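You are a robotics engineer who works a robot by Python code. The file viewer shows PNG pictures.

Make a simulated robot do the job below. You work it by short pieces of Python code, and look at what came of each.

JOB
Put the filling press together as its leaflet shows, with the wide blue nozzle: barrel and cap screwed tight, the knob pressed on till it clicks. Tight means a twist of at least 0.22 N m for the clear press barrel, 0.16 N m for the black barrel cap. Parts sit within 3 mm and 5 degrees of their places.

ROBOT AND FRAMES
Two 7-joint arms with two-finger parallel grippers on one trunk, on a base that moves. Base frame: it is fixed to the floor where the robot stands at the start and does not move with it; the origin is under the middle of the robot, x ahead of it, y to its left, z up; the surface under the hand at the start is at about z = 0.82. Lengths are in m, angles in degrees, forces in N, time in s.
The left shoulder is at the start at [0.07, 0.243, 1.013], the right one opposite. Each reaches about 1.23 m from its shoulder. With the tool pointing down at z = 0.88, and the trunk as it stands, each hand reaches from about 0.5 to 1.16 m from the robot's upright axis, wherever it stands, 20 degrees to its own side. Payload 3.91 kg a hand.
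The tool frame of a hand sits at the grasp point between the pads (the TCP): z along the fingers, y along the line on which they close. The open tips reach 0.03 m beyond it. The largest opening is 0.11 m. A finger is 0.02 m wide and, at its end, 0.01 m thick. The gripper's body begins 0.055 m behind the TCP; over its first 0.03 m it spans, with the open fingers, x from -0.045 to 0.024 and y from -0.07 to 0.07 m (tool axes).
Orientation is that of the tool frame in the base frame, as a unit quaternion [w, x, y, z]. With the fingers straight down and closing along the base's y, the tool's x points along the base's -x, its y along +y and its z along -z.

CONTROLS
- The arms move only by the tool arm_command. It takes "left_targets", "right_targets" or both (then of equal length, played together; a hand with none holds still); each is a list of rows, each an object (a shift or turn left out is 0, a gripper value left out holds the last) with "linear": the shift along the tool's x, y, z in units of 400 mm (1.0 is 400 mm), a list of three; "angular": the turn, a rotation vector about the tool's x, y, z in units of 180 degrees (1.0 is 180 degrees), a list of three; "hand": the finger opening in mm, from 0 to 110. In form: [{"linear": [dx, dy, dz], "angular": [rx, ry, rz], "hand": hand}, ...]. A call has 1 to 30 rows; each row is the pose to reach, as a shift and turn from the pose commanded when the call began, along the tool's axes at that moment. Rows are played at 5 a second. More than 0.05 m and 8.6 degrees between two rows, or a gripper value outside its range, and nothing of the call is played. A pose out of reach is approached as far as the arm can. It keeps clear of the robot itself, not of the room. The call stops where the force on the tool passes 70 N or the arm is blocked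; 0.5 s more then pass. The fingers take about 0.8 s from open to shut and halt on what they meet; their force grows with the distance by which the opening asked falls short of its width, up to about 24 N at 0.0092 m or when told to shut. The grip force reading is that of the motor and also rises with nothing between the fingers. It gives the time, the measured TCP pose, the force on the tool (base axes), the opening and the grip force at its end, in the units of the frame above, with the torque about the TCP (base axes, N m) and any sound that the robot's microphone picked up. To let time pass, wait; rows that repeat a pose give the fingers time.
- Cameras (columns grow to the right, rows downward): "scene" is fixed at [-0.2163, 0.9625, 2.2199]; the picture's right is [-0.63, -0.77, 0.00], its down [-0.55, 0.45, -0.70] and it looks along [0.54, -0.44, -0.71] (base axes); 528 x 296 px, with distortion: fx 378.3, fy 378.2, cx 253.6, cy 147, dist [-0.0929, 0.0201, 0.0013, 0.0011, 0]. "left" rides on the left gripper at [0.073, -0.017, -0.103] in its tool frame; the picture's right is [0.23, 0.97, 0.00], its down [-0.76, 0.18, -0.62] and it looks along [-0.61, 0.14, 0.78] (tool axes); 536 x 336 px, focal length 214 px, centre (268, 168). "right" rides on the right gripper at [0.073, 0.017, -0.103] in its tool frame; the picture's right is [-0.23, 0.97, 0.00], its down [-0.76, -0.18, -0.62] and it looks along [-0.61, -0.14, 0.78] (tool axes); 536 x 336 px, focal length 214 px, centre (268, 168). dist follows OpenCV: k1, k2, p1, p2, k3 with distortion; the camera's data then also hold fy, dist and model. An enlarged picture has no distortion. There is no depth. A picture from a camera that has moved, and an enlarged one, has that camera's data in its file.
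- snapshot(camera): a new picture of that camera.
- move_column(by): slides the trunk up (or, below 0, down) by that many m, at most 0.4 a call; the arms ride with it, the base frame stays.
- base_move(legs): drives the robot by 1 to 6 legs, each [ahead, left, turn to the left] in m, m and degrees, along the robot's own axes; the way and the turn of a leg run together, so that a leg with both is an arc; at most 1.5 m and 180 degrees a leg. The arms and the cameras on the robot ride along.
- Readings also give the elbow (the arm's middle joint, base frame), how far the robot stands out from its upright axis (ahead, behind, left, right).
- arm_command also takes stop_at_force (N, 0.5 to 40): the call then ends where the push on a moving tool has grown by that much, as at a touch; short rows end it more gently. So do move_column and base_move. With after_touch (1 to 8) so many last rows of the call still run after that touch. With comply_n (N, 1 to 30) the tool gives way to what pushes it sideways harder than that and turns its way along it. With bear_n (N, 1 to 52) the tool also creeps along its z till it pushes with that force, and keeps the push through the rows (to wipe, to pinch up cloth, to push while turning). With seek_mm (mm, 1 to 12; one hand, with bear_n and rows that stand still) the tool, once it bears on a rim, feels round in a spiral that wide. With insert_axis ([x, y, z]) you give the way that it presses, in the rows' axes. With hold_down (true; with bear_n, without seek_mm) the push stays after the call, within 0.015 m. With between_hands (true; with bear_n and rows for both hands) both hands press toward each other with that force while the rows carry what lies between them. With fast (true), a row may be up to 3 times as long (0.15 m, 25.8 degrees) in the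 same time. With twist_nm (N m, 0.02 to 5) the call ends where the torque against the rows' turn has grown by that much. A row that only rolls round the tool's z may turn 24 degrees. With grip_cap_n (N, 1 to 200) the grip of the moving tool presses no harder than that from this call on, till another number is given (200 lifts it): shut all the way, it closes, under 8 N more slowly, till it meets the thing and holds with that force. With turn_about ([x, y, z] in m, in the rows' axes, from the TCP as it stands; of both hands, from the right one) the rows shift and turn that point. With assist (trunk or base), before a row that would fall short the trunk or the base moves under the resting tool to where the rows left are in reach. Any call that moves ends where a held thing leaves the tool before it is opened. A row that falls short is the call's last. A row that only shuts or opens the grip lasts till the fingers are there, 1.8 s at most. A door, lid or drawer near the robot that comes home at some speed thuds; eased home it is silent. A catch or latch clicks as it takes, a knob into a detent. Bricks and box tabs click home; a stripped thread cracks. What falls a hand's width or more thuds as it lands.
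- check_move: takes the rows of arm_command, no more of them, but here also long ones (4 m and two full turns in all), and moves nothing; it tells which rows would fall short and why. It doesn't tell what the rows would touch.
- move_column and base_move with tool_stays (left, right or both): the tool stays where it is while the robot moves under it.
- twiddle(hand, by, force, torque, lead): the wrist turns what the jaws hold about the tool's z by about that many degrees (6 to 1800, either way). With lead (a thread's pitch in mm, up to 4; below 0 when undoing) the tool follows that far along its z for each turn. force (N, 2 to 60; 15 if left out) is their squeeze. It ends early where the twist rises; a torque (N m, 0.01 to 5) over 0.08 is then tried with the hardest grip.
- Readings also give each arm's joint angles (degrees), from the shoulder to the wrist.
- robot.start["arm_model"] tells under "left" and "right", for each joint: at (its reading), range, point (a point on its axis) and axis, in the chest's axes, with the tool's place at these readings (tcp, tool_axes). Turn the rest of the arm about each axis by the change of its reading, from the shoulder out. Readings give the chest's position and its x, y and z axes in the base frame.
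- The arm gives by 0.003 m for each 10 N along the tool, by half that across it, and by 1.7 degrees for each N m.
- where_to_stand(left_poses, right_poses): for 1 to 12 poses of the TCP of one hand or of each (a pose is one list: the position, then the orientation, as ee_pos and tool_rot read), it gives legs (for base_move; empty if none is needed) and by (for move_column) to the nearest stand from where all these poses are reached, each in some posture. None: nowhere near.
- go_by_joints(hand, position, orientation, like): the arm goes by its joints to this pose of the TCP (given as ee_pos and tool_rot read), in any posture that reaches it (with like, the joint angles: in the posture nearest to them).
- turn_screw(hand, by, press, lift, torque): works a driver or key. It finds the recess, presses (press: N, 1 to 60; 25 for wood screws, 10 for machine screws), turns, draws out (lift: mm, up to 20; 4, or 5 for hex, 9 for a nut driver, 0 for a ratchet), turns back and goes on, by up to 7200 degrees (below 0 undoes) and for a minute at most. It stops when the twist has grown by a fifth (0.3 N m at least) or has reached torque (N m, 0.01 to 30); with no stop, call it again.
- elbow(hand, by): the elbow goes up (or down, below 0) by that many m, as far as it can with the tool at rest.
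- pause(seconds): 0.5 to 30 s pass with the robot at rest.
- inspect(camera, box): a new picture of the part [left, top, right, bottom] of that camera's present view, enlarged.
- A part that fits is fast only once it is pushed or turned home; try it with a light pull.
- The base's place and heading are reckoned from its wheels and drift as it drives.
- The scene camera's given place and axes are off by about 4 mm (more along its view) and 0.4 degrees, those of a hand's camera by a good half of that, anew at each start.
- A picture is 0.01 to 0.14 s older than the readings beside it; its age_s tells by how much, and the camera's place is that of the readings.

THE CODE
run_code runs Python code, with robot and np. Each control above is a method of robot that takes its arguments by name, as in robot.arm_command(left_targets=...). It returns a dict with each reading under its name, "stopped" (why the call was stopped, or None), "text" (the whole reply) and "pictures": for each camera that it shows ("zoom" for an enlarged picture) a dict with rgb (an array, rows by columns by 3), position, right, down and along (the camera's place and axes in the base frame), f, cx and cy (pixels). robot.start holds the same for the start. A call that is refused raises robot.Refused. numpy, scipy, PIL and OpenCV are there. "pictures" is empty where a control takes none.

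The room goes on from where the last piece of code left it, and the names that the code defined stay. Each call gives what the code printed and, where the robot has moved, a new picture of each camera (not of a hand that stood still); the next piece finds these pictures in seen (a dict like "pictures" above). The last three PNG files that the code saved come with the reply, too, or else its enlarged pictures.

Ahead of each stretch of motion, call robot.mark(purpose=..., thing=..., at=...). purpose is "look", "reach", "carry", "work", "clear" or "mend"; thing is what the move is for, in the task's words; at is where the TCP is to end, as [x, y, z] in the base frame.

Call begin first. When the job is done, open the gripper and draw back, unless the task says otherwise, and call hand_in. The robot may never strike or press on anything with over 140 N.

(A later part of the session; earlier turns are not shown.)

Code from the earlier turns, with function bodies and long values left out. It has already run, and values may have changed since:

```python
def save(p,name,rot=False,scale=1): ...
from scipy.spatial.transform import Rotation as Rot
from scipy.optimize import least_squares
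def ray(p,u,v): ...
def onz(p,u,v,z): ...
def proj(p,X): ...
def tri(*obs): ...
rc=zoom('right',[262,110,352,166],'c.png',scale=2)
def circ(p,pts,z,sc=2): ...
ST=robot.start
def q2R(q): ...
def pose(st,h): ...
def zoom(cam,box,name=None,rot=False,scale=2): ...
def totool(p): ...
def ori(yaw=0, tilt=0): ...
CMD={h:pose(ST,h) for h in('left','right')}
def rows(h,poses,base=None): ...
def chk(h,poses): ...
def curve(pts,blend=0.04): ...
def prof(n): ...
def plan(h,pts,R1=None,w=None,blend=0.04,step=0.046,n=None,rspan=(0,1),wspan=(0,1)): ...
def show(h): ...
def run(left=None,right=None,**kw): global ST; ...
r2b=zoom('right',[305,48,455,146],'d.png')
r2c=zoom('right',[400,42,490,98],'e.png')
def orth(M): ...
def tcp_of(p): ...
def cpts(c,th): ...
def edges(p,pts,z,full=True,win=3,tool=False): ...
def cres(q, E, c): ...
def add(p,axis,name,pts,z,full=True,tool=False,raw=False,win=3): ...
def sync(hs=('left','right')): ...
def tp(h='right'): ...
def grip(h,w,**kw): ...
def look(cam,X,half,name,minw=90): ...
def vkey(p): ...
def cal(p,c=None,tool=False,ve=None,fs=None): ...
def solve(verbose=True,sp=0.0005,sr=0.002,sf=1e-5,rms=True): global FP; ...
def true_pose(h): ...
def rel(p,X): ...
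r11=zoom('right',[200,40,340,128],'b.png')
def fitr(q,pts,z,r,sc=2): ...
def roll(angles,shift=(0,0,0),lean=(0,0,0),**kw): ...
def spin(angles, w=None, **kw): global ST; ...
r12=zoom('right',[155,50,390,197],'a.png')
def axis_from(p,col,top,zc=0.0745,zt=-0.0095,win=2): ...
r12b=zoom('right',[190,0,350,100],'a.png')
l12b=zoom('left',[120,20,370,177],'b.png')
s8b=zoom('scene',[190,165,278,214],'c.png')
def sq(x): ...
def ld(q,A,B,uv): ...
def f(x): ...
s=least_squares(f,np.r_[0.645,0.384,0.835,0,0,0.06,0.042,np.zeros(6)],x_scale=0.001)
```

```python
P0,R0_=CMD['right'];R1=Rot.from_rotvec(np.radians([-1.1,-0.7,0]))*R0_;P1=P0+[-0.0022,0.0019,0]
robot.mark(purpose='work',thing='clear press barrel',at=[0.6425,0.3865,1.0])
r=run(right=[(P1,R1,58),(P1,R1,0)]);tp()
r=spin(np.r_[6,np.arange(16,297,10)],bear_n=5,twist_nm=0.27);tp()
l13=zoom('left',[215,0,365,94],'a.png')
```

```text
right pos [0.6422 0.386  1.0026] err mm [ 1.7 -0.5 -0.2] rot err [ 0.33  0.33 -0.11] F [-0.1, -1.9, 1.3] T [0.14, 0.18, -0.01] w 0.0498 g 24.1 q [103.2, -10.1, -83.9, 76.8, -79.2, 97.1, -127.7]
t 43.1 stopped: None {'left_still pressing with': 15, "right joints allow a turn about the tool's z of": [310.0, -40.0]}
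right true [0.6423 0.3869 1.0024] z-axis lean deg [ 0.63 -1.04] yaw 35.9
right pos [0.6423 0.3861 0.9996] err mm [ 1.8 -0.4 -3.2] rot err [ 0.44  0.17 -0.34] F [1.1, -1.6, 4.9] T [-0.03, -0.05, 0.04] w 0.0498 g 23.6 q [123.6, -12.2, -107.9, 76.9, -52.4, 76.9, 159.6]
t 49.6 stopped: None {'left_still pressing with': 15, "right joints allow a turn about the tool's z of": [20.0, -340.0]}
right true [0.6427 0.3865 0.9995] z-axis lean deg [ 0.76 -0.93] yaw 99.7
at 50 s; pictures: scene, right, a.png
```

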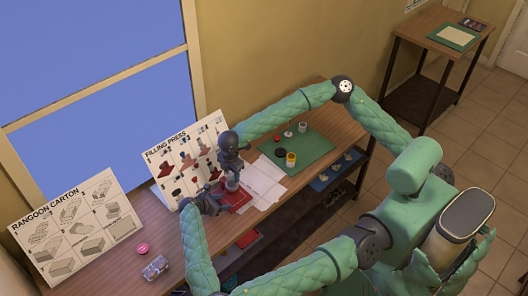

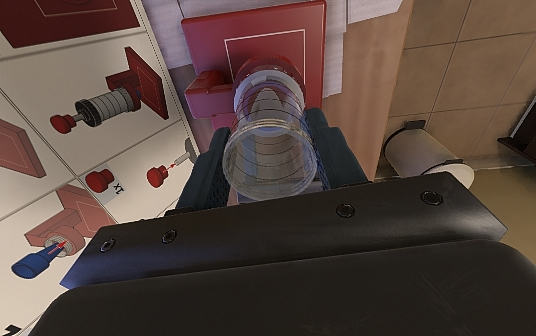

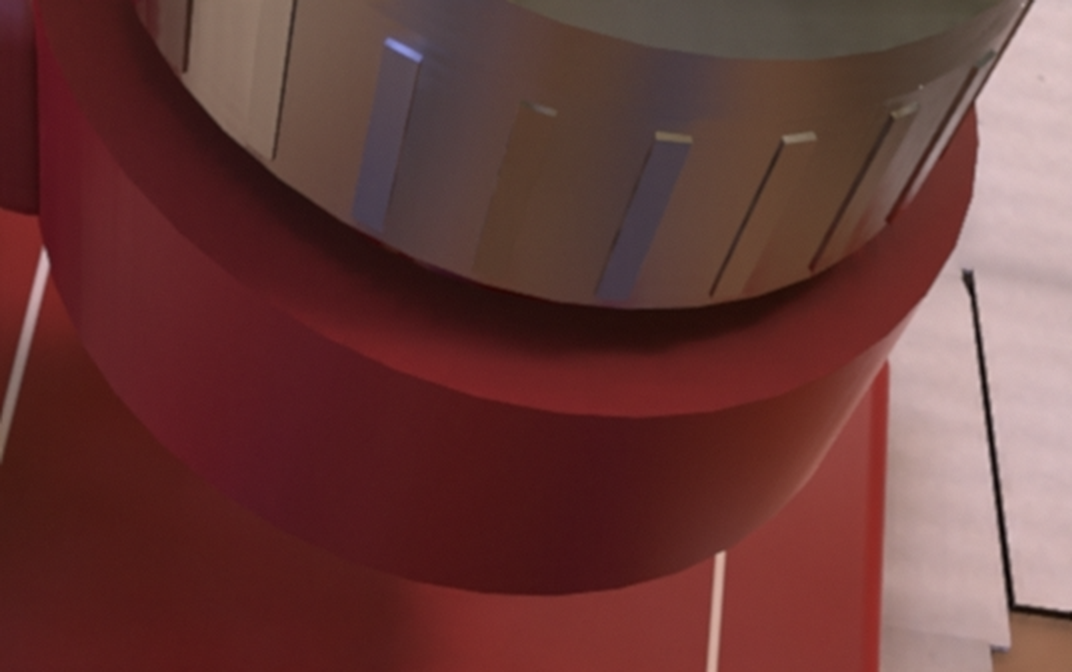

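```python
robot.mark(purpose='work',thing='clear press barrel',at=[0.6425,0.3865,0.997])
grip('right',64)
r=spin(-np.r_[12,np.arange(35.8,299,23.8),318]);tp()
grip('right',0)
r=spin(np.r_[6,np.arange(15,268,9)],bear_n=5,twist_nm=0.28);tp()
print(r['text'])
l14=zoom('left',[215,0,365,94],'a.png')
```

```text
right pos [0.6425 0.3863 0.9995] err mm [ 2.  -0.2 -3.3] rot err [ 0.43  0.33 -0.35] F [-0.7, 0.1, -0.6] T [0.01, 0.0, -0.02] w 0.0636 g 0.0 q [123.6, -12.1, -107.8, 76.9, -52.3, 76.9, 159.6]
t 51.0 stopped: None {'left_mean force': [-0.58, -0.25, 15.38], 'left_still pressing with': 15, 'right_mean force': [-0.37, -0.34, 0.66], "right joints allow a turn about the tool's z of": [20.0, -340.0]}
right pos [0.6433 0.3869 0.9973] err mm [ 2.8  0.4 -5.5] rot err [0.15 0.23 0.05] F [-0.4, -0.1, -0.5] T [-0.04, 0.01, -0.01] w 0.0636 g 0.1 q [101.2, -10.3, -82.2, 76.9, -81.6, 98.8, -149.5]
t 54.2 stopped: None {'left_still pressing with': 15, "right joints allow a turn about the tool's z of": [330.0, -20.0]}
right true [0.6431 0.3863 0.9973] z-axis lean deg [ 0.7  -1.19] yaw 58.1
right pos [0.6428 0.3866 0.9978] err mm [ 2.3  0.1 -5. ] rot err [ 0.05  0.18 -0.1 ] F [1.2, -4.1, 1.3] T [-0.02, -0.03, 0.04] w 0.0497 g 24.1 q [101.3, -10.4, -82.2, 76.8, -81.5, 99.0, -149.4]
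t 55.3 stopped: None {'left_mean force': [-0.23, 0.61, 15.58], 'left_still pressing with': 15, 'right_mean force': [0.89, -1.73, 0.43], "right joints allow a turn about the tool's z of": [330.0, -20.0]}
right pos [0.6446 0.3854 0.9959] err mm [ 4.1 -1.1 -6.9] rot err [ 0.26 -0.12 -0.07] F [1.9, -0.7, 4.1] T [0.08, -0.08, 0.04] w 0.0497 g 23.9 q [115.4, -10.4, -98.7, 77.1, -64.0, 84.1, 113.2]
t 61.7 stopped: None {'left_still pressing with': 15, "right joints allow a turn about the tool's z of": [70.0, -290.0]}
right true [0.6434 0.3861 0.9953] z-axis lean deg [ 1.   -1.08] yaw 151.0
time_s: 61.7
left_ee_pos: [0.6371, 0.4534, 0.8622]
left_tool_rot: [0.32, 0.637, -0.61, 0.346]
left_ft_force: [-0.7, 0.0, 14.8]
left_still pressing with: 15
left_wrist_torque: [-0.29, 0.01, -0.01]
left_width: 0.06
left_gripper_force: 0.1
left_joint angles: [-33.2, 101.1, 22.2, 109.7, 153.5, -59.3, 92.3]
left_elbow: [0.1604, 0.7682, 1.0903]
right_ee_pos: [0.6446, 0.3854, 0.9959]
right_tool_rot: [0.007, 0.968, -0.251, 0.011]
right_ft_force: [1.9, -0.7, 4.1]
right_wrist_torque: [0.08, -0.08, 0.04]
right_width: 0.0497
right_gripper_force: 23.9
right_joint angles: [115.4, -10.4, -98.7, 77.1, -64.0, 84.1, 113.2]
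right_elbow: [0.5459, -0.11, 1.2356]
right joints allow a turn about the tool's z of: [70.0, -290.0]
trunk travel left (down, up): [-0.457, 0.483]
robot x, y, heading: [-0.0018, 0.0005, 0.2]
stands out: [0.722, 0.27, 0.863, 0.317]
chest position: [0.0065, 0.0063, 1.0102]
chest axes: [[1.0, 0.0, -0.007], [0.0, 1.0, -0.0055], [0.007, 0.0055, 1.0]]
at 62 s; pictures: scene, right, a.png
```

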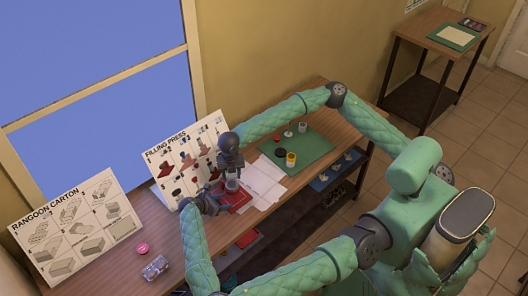

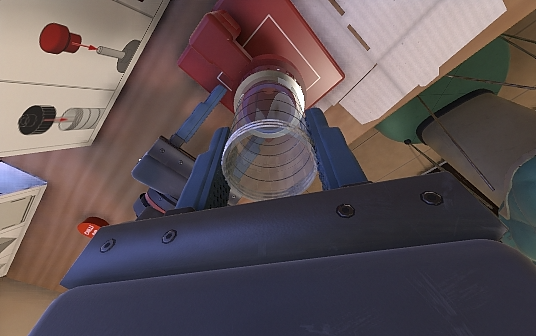

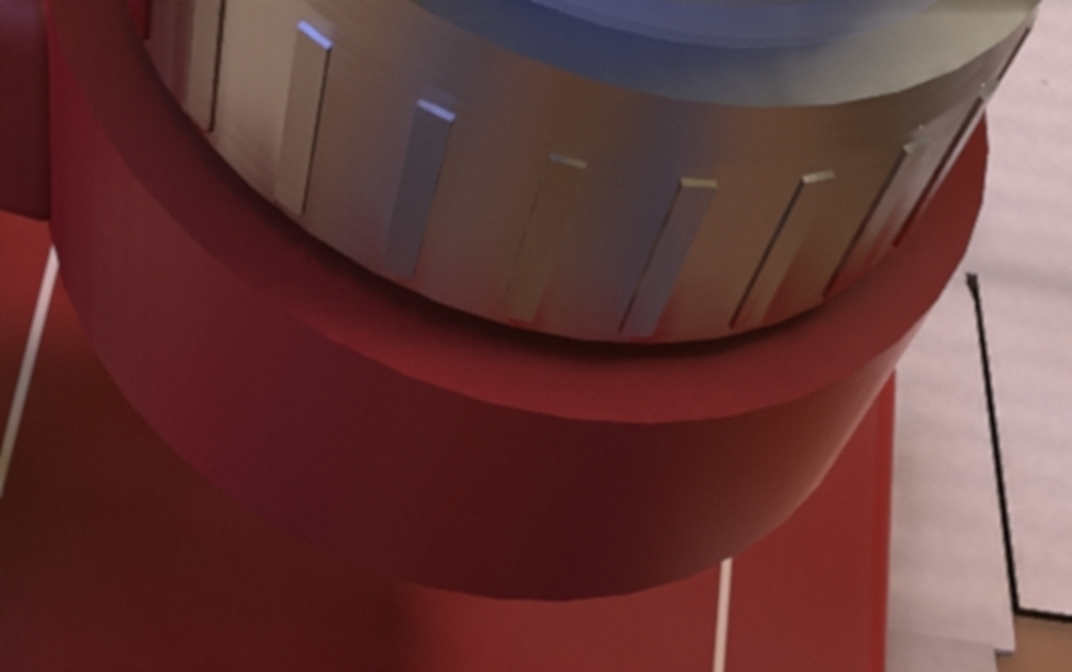

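```python
r=spin(np.arange(4,65,4),bear_n=5,twist_nm=0.25);tp()
print(r['text'])
l15=zoom('left',[215,0,365,94],'a.png')
```

```text
right pos [0.6442 0.386  0.9956] err mm [ 3.7 -0.5 -7.2] rot err [ 0.11  0.04 -0.08] F [2.8, -4.6, 6.3] T [0.09, -0.09, 0.03] w 0.0497 g 24.3 q [121.7, -11.9, -106.1, 76.9, -55.0, 78.3, 173.5]
t 65.3 stopped: None {'left_still pressing with': 15, "right joints allow a turn about the tool's z of": [0.0, -350.0]}
right true [0.6431 0.386  0.9956] z-axis lean deg [ 0.8  -1.21] yaw 87.0
time_s: 65.3
left_ee_pos: [0.637, 0.4533, 0.8622]
left_tool_rot: [0.321, 0.638, -0.609, 0.345]
left_ft_force: [-0.7, -0.2, 14.9]
left_still pressing with: 15
left_wrist_torque: [-0.28, -0.03, -0.03]
left_width: 0.06
left_gripper_force: 0.1
left_joint angles: [-33.3, 101.2, 22.2, 109.6, 153.5, -59.3, 92.3]
left_elbow: [0.1649, 0.7714, 1.0897]
right_ee_pos: [0.6442, 0.386, 0.9956]
right_tool_rot: [-0.002, -0.688, 0.726, -0.013]
right_ft_force: [2.8, -4.6, 6.3]
right_wrist_torque: [0.09, -0.09, 0.03]
right_width: 0.0497
right_gripper_force: 24.3
right_joint angles: [121.7, -11.9, -106.1, 76.9, -55.0, 78.3, 173.5]
right_elbow: [0.5215, -0.099, 1.2758]
right joints allow a turn about the tool's z of: [0.0, -350.0]
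trunk travel left (down, up): [-0.457, 0.483]
robot x, y, heading: [-0.0018, 0.0005, 0.2]
stands out: [0.699, 0.27, 0.863, 0.318]
chest position: [0.0063, 0.0049, 1.012]
chest axes: [[1.0, -0.0001, -0.0066], [0.0001, 1.0, -0.0052], [0.0066, 0.0052, 1.0]]
at 65 s; pictures: scene, right, a.png
```

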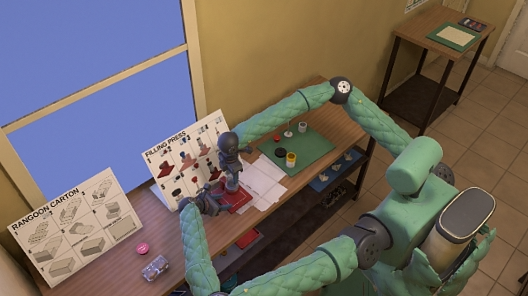

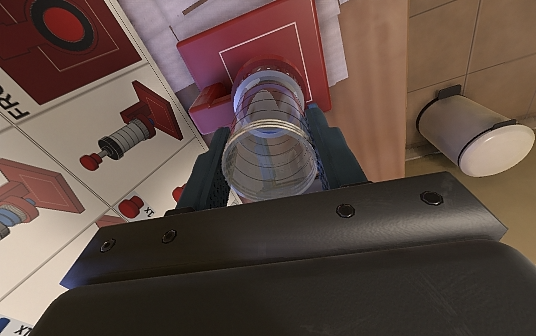

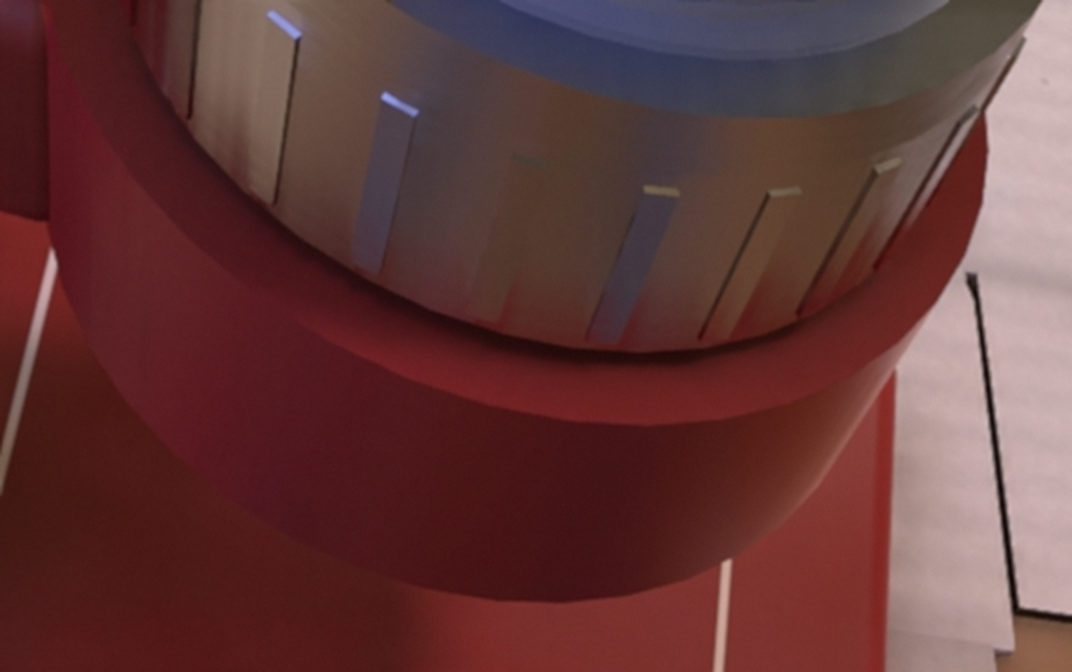

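```python
robot.mark(purpose='work',thing='clear press barrel',at=[0.643,0.386,0.994])
P0,R0_=CMD['right'];P1=P0+[0.0003,-0.0006,0.001]
run(right=[(P1,R0_,64),(P1,R0_,64)])
print('width',ST['right_width'])
if ST['right_width']<0.06: grip('right',64)
r=spin(-np.r_[12,np.arange(35.8,299,23.8),318]);tp()
grip('right',0)
r=spin(np.r_[8,np.arange(20,93,12),np.arange(98,205,5)],bear_n=5,twist_nm=0.28);tp()
print(r['text'])
l16=zoom('left',[215,0,365,94],'a.png')
```

```text
right pos [0.6428 0.3857 0.9937] err mm [  2.   -0.2 -10.1] rot err [-0.05  0.21 -0.08] F [0.7, -0.3, 0.1] T [-0.02, 0.02, -0.02] w 0.064 g 0.0 q [122.6, -12.1, -107.3, 77.2, -53.7, 77.3, 173.0]
t 65.9 stopped: None {'left_still pressing with': 15, "right joints allow a turn about the tool's z of": [0.0, -350.0]}
width 0.064
right pos [0.6432 0.3857 0.9941] err mm [ 2.4 -0.2 -9.7] rot err [0.27 0.21 0.03] F [-0.3, -1.1, 0.8] T [-0.03, -0.01, 0.01] w 0.064 g 0.2 q [100.7, -10.2, -82.1, 77.3, -82.1, 98.8, -136.3]
t 69.2 stopped: None {'left_still pressing with': 15, "right joints allow a turn about the tool's z of": [320.0, -30.0]}
right true [0.6426 0.3867 0.9939] z-axis lean deg [ 0.7  -1.08] yaw 45.0
right pos [0.6421 0.3854 0.9952] err mm [ 1.3 -0.5 -8.6] rot err [ 0.06  0.12 -0.08] F [-1.8, -0.2, 1.6] T [0.07, -0.01, 0.04] w 0.0502 g 24.0 q [100.8, -10.3, -82.2, 77.2, -82.0, 98.9, -136.3]
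t 70.2 stopped: None {'left_mean force': [0.35, 0.2, 15.12], 'left_still pressing with': 15, 'right_mean force': [-1.23, -0.19, 0.72], "right joints allow a turn about the tool's z of": [320.0, -30.0]}
right pos [0.6423 0.3859 0.9931] err mm [  1.5  -0.  -10.7] rot err [-0.72  1.87 82.77] F [-1.6, 0.5, 1.0] T [-0.05, -0.06, -0.25] w 0.0502 g 24.1 q [105.0, -9.9, -87.2, 77.2, -76.7, 94.1, -17.0]
t 73.8 stopped: stopped in row 14 (right hand): the torque grew by the amount asked; the commanded pose is now the measured one {'left_still pressing with': 15, "right joints allow a turn about the tool's z of": [200.0, -150.0], 'stopped in row 14 (right hand)': 'the torque grew by the amount asked; the commanded pose is now the measured one'}
right true [0.6421 0.387  0.993 ] z-axis lean deg [ 0.61 -0.93] yaw -75.1
time_s: 73.8
left_ee_pos: [0.6371, 0.4535, 0.8622]
left_tool_rot: [0.321, 0.638, -0.609, 0.345]
left_ft_force: [-0.6, 1.2, 15.8]
left_still pressing with: 15
left_wrist_torque: [-0.28, 0.02, 0.01]
left_width: 0.06
left_gripper_force: 0.0
left_joint angles: [-33.3, 101.2, 22.2, 109.7, 153.5, -59.2, 92.3]
left_elbow: [0.1629, 0.772, 1.0927]
right_ee_pos: [0.6423, 0.3859, 0.9931]
right_tool_rot: [0.009, 0.61, 0.792, -0.003]
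right_ft_force: [-1.6, 0.5, 1.0]
right_wrist_torque: [-0.05, -0.06, -0.25]
right_width: 0.0502
right_gripper_force: 24.1
right_joint angles: [105.0, -9.9, -87.2, 77.2, -76.7, 94.1, -17.0]
right_elbow: [0.5774, -0.1143, 1.1513]
right joints allow a turn about the tool's z of: [200.0, -150.0]
trunk travel left (down, up): [-0.458, 0.482]
robot x, y, heading: [-0.0018, 0.0005, 0.2]
stands out: [0.703, 0.27, 0.864, 0.316]
chest position: [0.007, 0.0055, 1.0121]
chest axes: [[1.0, -0.0002, -0.0069], [0.0001, 1.0, -0.0059], [0.0069, 0.0059, 1.0]]
stopped in row 14 (right hand): the torque grew by the amount asked; the commanded pose is now the measured one
at 74 s; pictures: scene, right, a.png
```

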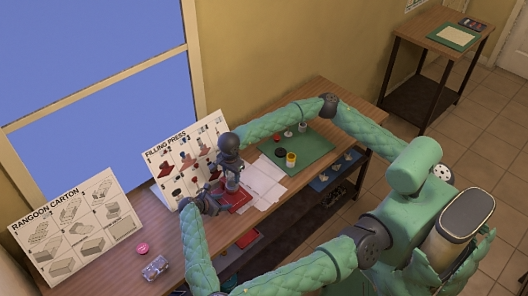

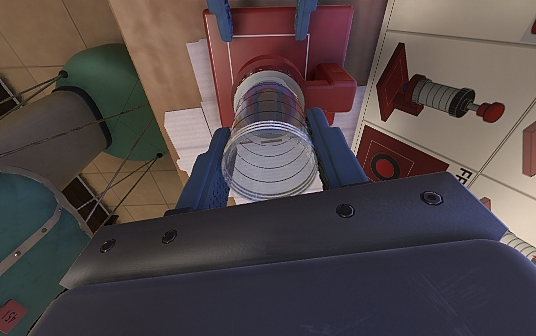

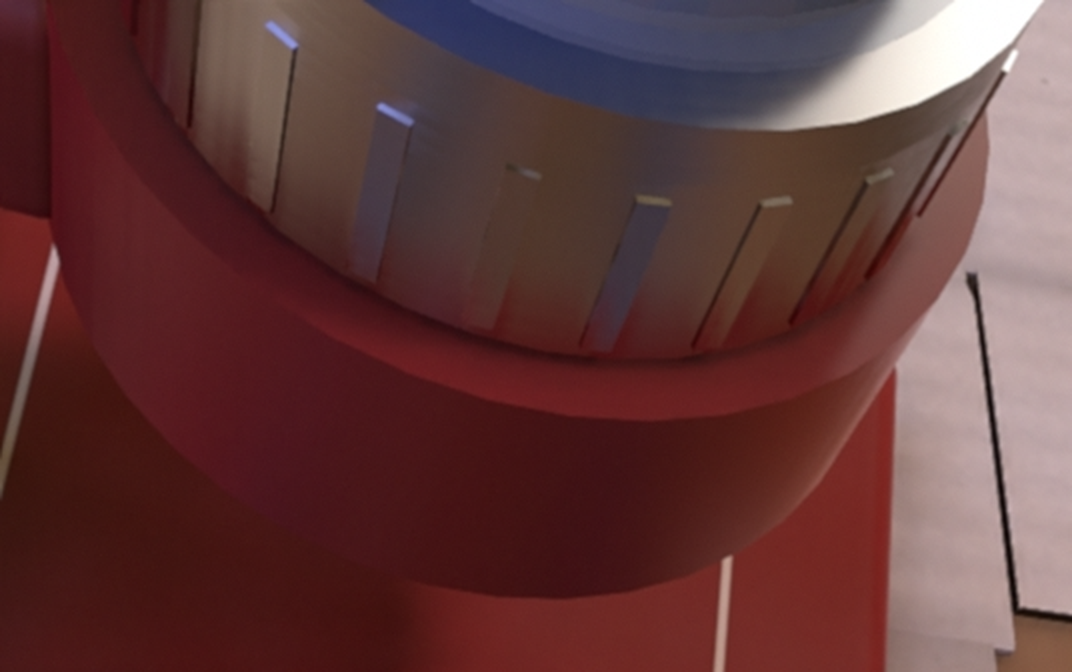

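```python
sync(('right',))
robot.mark(purpose='work',thing='clear press barrel',at=CMD['right'][0].tolist())
r=spin([0.5,1.0,1.5]);tp()
l17=zoom('left',[215,0,365,94],'a.png')
```

```text
right pos [0.6422 0.386  0.9932] err mm [ 0.1 -1.   0.2] rot err [-0.15  0.01  1.18] F [0.0, -0.2, 1.4] T [0.02, -0.08, 0.29] w 0.0502 g 23.5 q [105.1, -9.9, -87.2, 77.1, -76.6, 94.1, -16.6]
t 74.7 stopped: None {'left_still pressing with': 15, "right joints allow a turn about the tool's z of": [200.0, -150.0]}
right true [0.6422 0.3864 0.9932] z-axis lean deg [ 0.66 -1.01] yaw -75.5
at 75 s; pictures: scene, a.png
```

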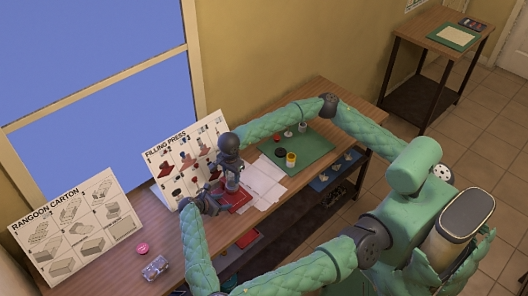

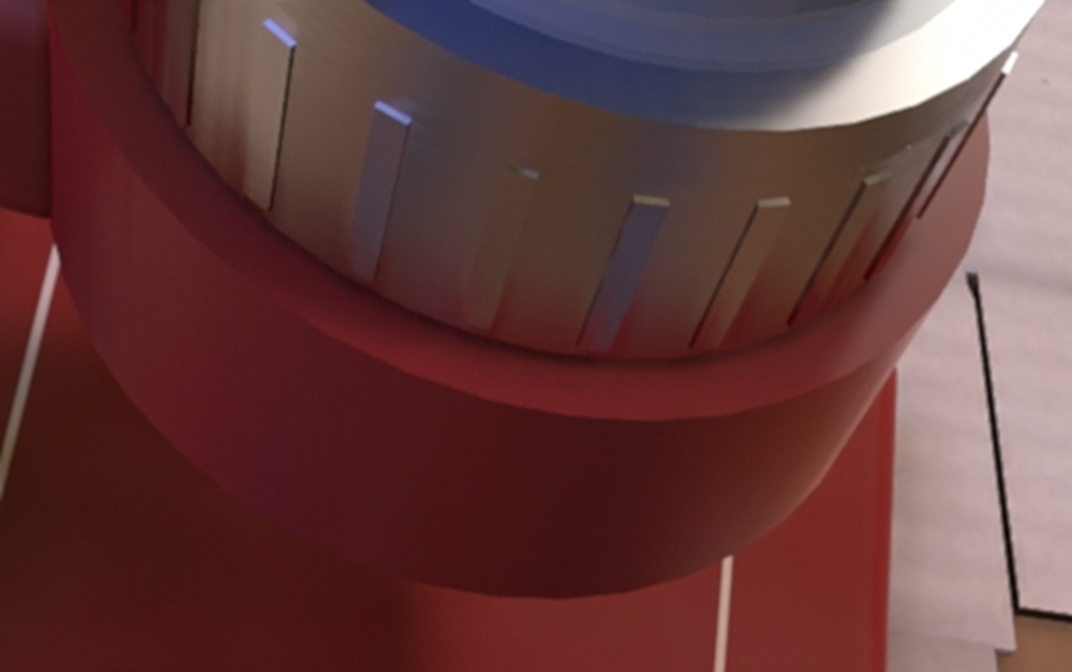

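```python
robot.mark(purpose='clear',thing='clear press barrel',at=CMD['right'][0].tolist())
grip('right',66)
sync(('right',));P0,R0_=CMD['right']
r13=zoom('right',[145,58,395,215],'b.png')
B=[0.7822,-0.0803,1.005]
robot.mark(purpose='reach',thing='plunger',at=[0.782,-0.080,0.952])
up=P0-R0_.apply([0,0,1])*0.095
pr=plan('right',[up,[B[0],B[1],1.07],B],ori(0),w=40,blend=[0.05,0.06],rspan=(0.08,0.95),wspan=(0.2,0.8));print(len(pr))
r=run(right=pr)
P,R=tp()
r14=look('right',[[0.782,-0.0803,0.9565],[0.782,-0.0803,0.83]],0.024,'a.png')
s9=look('scene',[[0.645,0.40,0.84],[0.645,0.384,1.02]],0.04,'c.png')
```

```text
right pos [0.6425 0.3856 0.9931] err mm [ 0.4 -1.4  0.1] rot err [-0.15 -0.    0.45] F [0.3, -0.4, 0.2] T [-0.01, 0.01, 0.01] w 0.066 g 0.1 q [105.1, -9.9, -87.2, 77.1, -76.6, 94.1, -16.1]
t 75.4 stopped: None {'left_mean force': [-0.3, 0.47, 14.94], 'left_still pressing with': 15, 'right_mean force': [0.01, 0.45, 0.28], "right joints allow a turn about the tool's z of": [200.0, -150.0]}
16
right pos [ 0.7805 -0.0809  1.0034] err mm [-1.7 -0.6 -1.6] rot err [ 0.   -0.11 -0.11] F [0.1, -0.7, -0.2] T [-0.02, 0.02, 0.01] w 0.0401 g 0.1 q [102.2, 33.8, -86.2, 97.4, -79.0, 98.6, -115.3]
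t 79.0 stopped: None {'left_still pressing with': 15, "right joints allow a turn about the tool's z of": [310.0, -50.0]}
right true [ 0.7807 -0.081   1.0032] z-axis lean deg [0.16 0.05] yaw -0.1
at 79 s; pictures: scene, right, b.png, a.png, c.png
```

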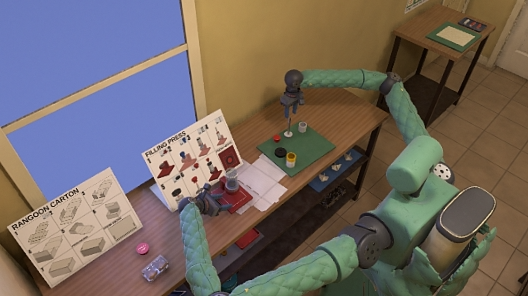

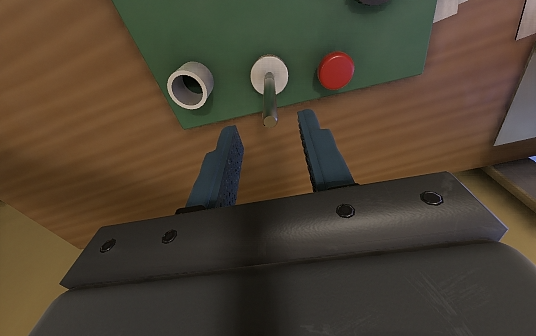

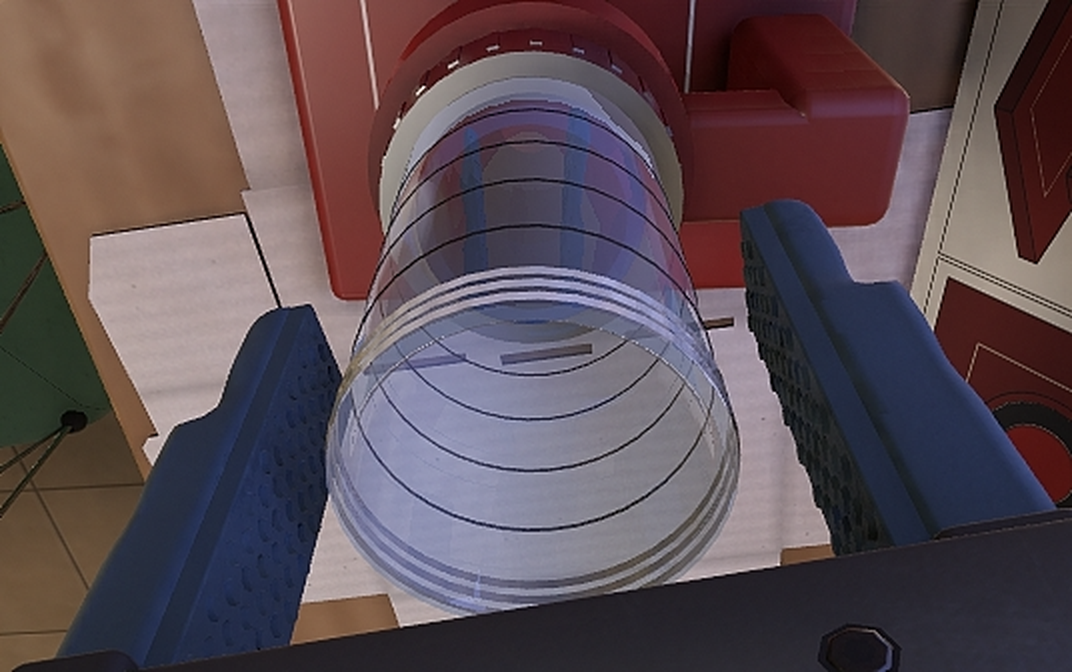

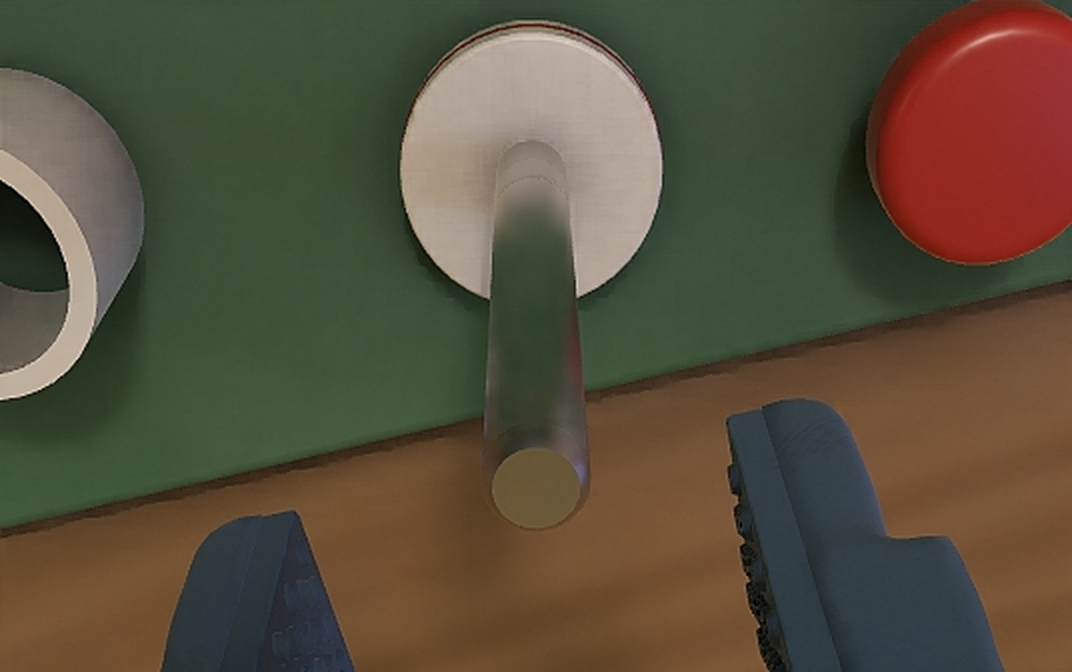

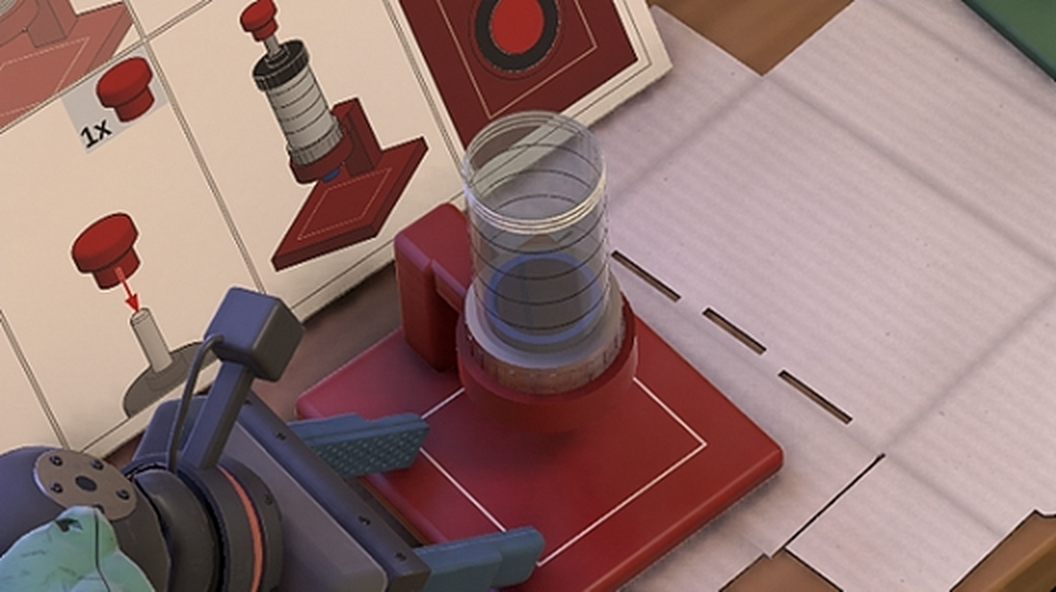

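```python
add(r14,'plu','tip',[(492,488),(536,447),(580,488),(536,528)],0.9565)
add(r14,'plu','disc',[(402,140),(401,185),(425,252),(480,295)],0.839,False,win=2)
add(r14,'plu','disc',[(585,294),(638,252),(662,185),(661,140)],0.839,False,win=2)
add(r2b,'plu','disc',[(575,130),(574,185),(552,245),(460,332),(385,355),(320,341),(275,297)],0.839,raw=True)
add(rc,'plu','disc',[(146,240),(170,296),(235,334),(325,325),(372,290),(396,225)],0.839,raw=True)
solve(('plu',),rms=False)
print('tcp',rel(r14,[0,0,0]))
c,t=axis_from(r13,[(381,200),(388,140),(440,80),(532,52),(625,80),(674,140),(683,200)],[(335,497),(360,545),(400,585),(445,609),(640,600),(690,561),(730,500)],zt=-0.0113)
r14k=zoom('right',[292,44,382,100],'a.png')
save(r2c,'b.png',scale=2)
```

```text
plu tip 71 [ 0.7823 -0.0804  0.9565  0.0048] rms 0.58
plu disc 40 [ 0.7827 -0.0805  0.839   0.0223] rms 0.2
plu disc 40 [ 0.7827 -0.0806  0.839   0.0222] rms 0.16
plu disc 7 [ 0.7829 -0.0783  0.839   0.0226] rms 0.25
plu disc 6 [ 0.7828 -0.0813  0.839   0.0222] rms 0.27
right [-2.39 -0.58  1.64] [ 0.29 -0.06  0.02] sd [0.28 0.18 0.59] f 0.0
left [ 1.71  1.35 -2.99] [-0.18  0.08 -0.19] sd [1.16 1.14 1.22] f -0.0
scene [ 1.63 -2.81 -5.73] [0.17 0.33 0.38] sd [4.11 2.69 4.36] f 0.0
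finger [0.0097 0.001  0.03  ] cost 99.4
  view right [ 0.5616 -0.0636  1.2454] [ 0.3  1.4 -0.6] [0.02 0.02 0.09]
  view right [ 0.6961 -0.1551  1.0694] [-0.1 -0.3 -0.1] [-0.18 -0.06  0.01]
  view left [0.5993 0.4985 1.2458] [ 0.1 -0.2 -0.1] [-0.01 -0.05  0.01]
  view left [0.6335 0.5828 1.1218] [-0.2  0.1  0.2] [-0.07  0.05 -0.03]
  view right [ 0.6948 -0.1502  1.0136] [ 0.2 -1.1  0.7] [-0.06 -0.   -0.  ]
  view right [0.5728 0.4002 1.1141] [0.2 0.7 0.2] [ 0.06 -0.02 -0.  ]
  view right [0.572  0.4014 1.0657] [-0.1 -0.1 -0.5] [-0.02 -0.01  0.  ]
  view right [ 0.5803 -0.173   1.0881] [-0.3 -0.1  0.6] [-0.12  0.04 -0.  ]
  view right [ 0.5808 -0.1736  1.0244] [ 0.3 -0.2 -0.3] [-0.08 -0.08  0.  ]
  view right [0.5833 0.3407 1.1326] [-0.1 -0.2  0.1] [-0.03  0.01  0.  ]
  view right [ 0.7075 -0.064   1.1057] [-0.3  0.  -0.2] [ 0.07 -0.1   0.  ]
plu tip [ 0.7823 -0.0804] [0.9559 0.0048] sd [0.43 0.27 0.73 0.04]
plu disc [ 0.7823 -0.0804] [0.8423 0.022 ] sd [0.43 0.27 0.99 0.11]
tcp [ 0.7805 -0.081   1.0028]
tool col [-0.0006 -0.0002  0.0725] top [-0.0013 -0.0001 -0.0116] rms 0.61
base col [0.6431 0.3859 0.9199] top [0.6424 0.387  1.004 ] offset [ 0.0007 -0.0021 -0.0725] [ 0.     -0.001   0.0116]
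at 79 s; pictures: a.png, b.png
```

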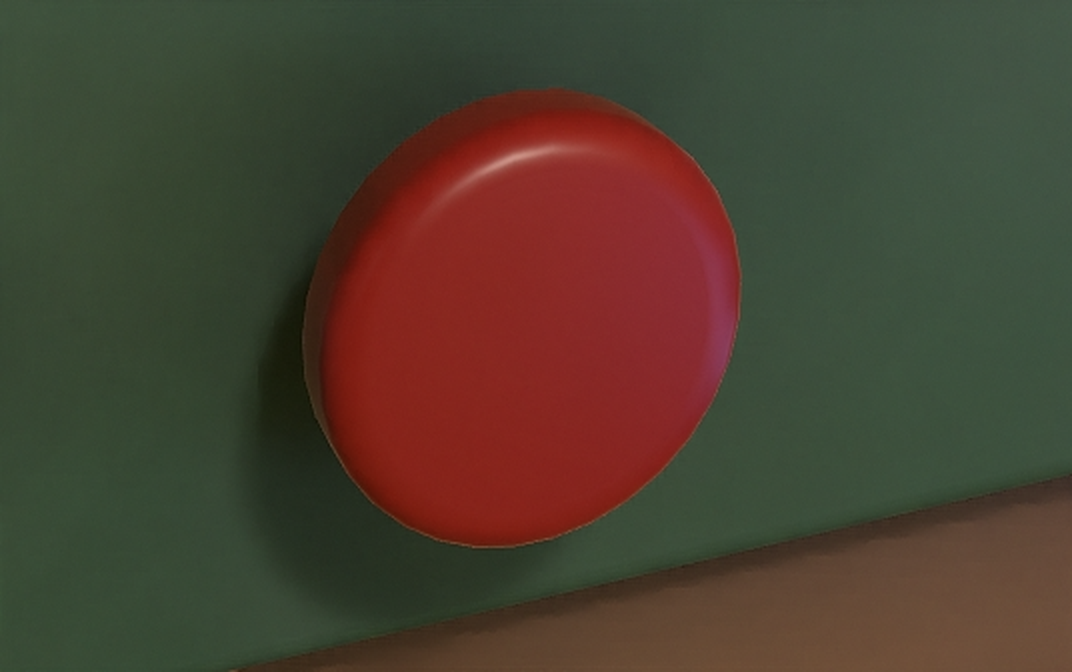

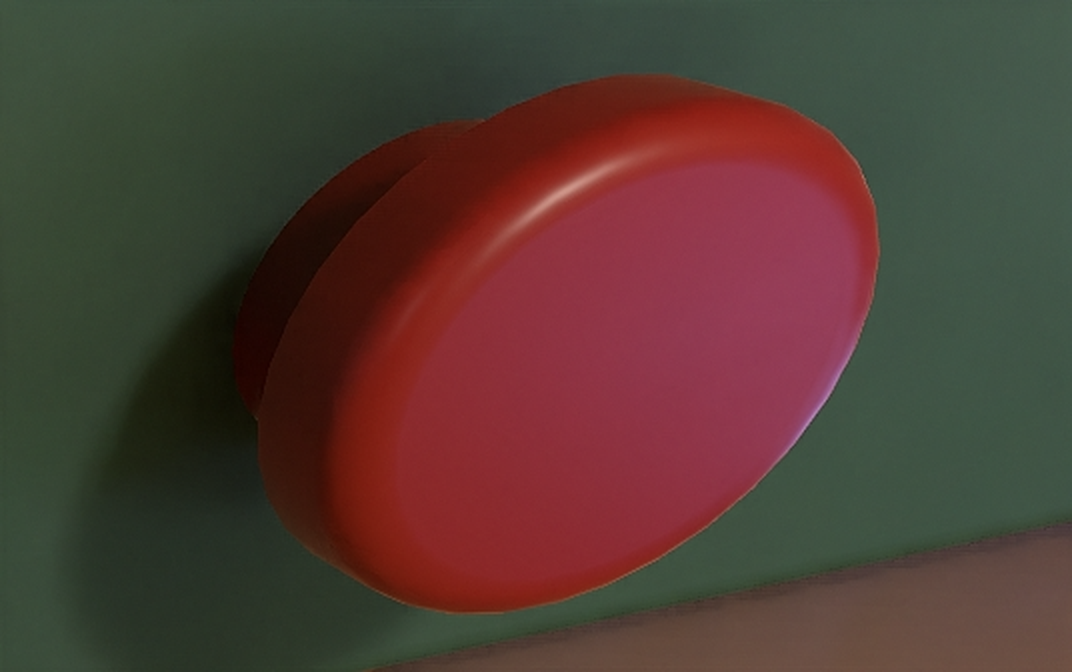

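```python
G=np.array([0.7823,-0.0804,0.952])
robot.mark(purpose='reach',thing='plunger',at=G.tolist())
P0=CMD['right'][0]
r=run(right=plan('right',[P0+[0.0016,0.0,-0.051]],w=26,step=0.022))
P,R=tp()
d=np.r_[(G-P)[:2],0];d=d*(np.abs(d)>0.0005);print(d)
if np.linalg.norm(d)<0.003:
    CMD_=CMD['right'];run(right=[(CMD_[0]+d,CMD_[1],20)]) if np.any(d) else None
    grip('right',0);tp()
r15=zoom('right',[185,62,355,190],'a.png')
```

```text
right pos [ 0.7836 -0.0804  0.9529] err mm [-0.2 -0.1 -1.1] rot err [-0.11 -0.11 -0.  ] F [-0.1, -0.9, -0.5] T [-0.03, -0.03, -0.01] w 0.0271 g 0.0 q [99.6, 34.3, -88.2, 98.7, -81.5, 95.6, -115.0]
t 80.2 stopped: None {'left_still pressing with': 15, "right joints allow a turn about the tool's z of": [290.0, -50.0]}
right true [ 0.7831 -0.0806  0.9523] z-axis lean deg [ 0.11 -0.11] yaw -0.0
[-0.0008  0.      0.    ]
right pos [ 0.7831 -0.0818  0.9534] err mm [ 0.1 -1.5 -0.6] rot err [-0.11 -0.11 -0.  ] F [-0.2, -0.1, -0.3] T [-0.03, -0.02, 0.01] w 0.0201 g 0.1 q [99.6, 34.3, -88.2, 98.7, -81.5, 95.7, -115.0]
t 80.8 stopped: None {'left_still pressing with': 15, "right joints allow a turn about the tool's z of": [290.0, -50.0]}
right pos [ 0.7821 -0.0802  0.9521] err mm [-0.9  0.1 -1.9] rot err [ 0.11 -0.23 -0.11] F [0.3, -0.5, 0.6] T [-0.03, 0.01, 0.0] w 0.0113 g 23.8 q [99.6, 34.5, -88.1, 98.9, -81.6, 95.3, -114.9]
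t 81.4 stopped: None {'left_mean force': [-0.4, 0.43, 15.14], 'left_still pressing with': 15, 'right_mean force': [0.12, 0.34, 0.1], "right joints allow a turn about the tool's z of": [290.0, -50.0]}
right true [ 0.7817 -0.0804  0.9525] z-axis lean deg [0.32 0.16] yaw -0.1
at 81 s; pictures: scene, right, a.png
```

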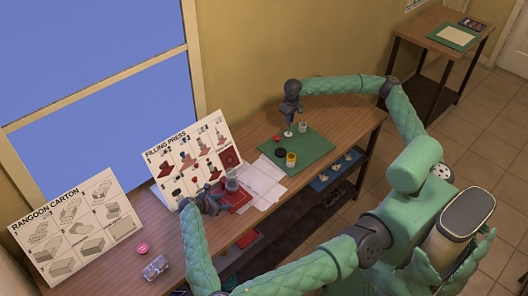

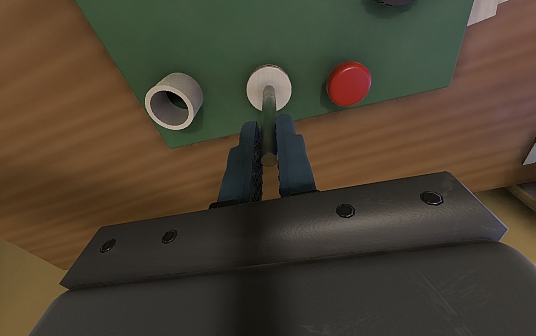

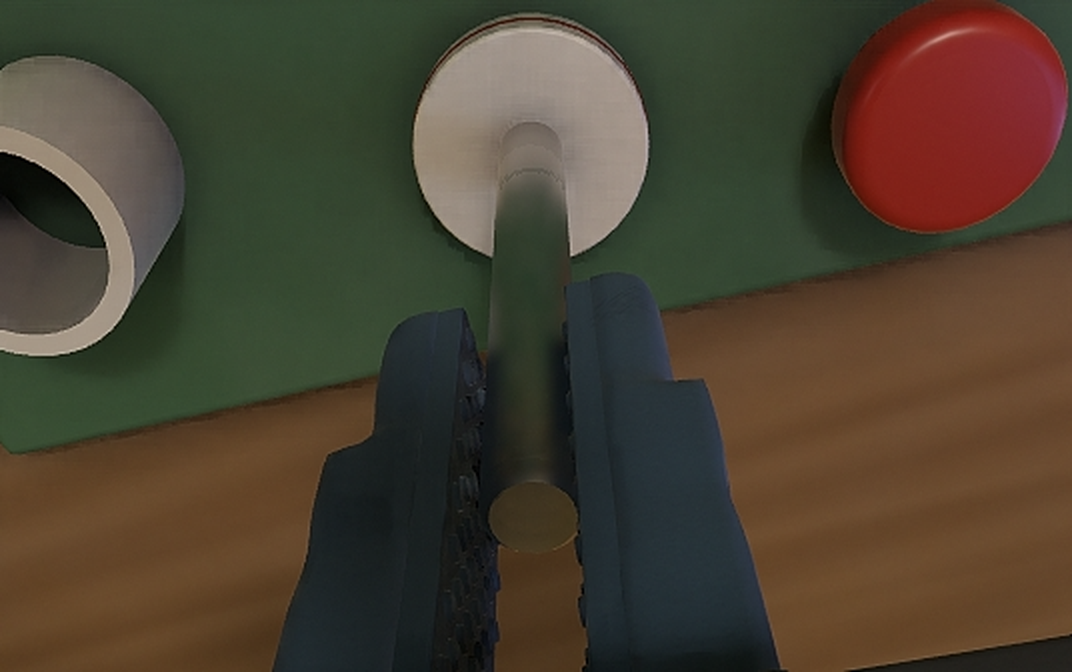

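```python
LEAN=Rot.from_rotvec(np.radians([-0.95,-0.6,0]));AXU=LEAN.apply([0,0,1]);TOP=np.array([0.6424,0.387,1.005])
T=TOP+AXU*0.130
robot.mark(purpose='carry',thing='plunger',at=(TOP+AXU*0.046).tolist())
P0=CMD['right'][0]
pr=plan('right',[[P0[0],P0[1],1.06],[0.68,0.25,1.17],[T[0],T[1],1.17],T],LEAN*ori(0),blend=[0.06,0.06,0.034],step=0.04,rspan=(0.2,0.9));print(len(pr))
r=run(right=pr)
P,R=tp()
r16=zoom('right',[218,54,320,118],'a.png')
s10=look('scene',[[0.645,0.384,0.93],[0.645,0.384,1.10]],0.04,'b.png')
r16b=zoom('right',[225,125,315,181],'c.png')
```

```text
18
right pos [0.642  0.3884 1.1351] err mm [ 1.  -0.8  0.1] rot err [ 0.38  0.03 -0.11] F [0.4, -0.2, -1.5] T [-0.02, 0.01, -0.02] w 0.0113 g 24.0 q [115.9, -11.1, -85.1, 69.4, -66.9, 98.4, -96.6]
t 85.4 stopped: None {'left_still pressing with': 15, "right joints allow a turn about the tool's z of": [220.0, -70.0]}
right true [0.6412 0.3886 1.1348] z-axis lean deg [ 0.6  -0.59] yaw -0.1
at 85 s; pictures: scene, right, a.png, b.png, c.png
```

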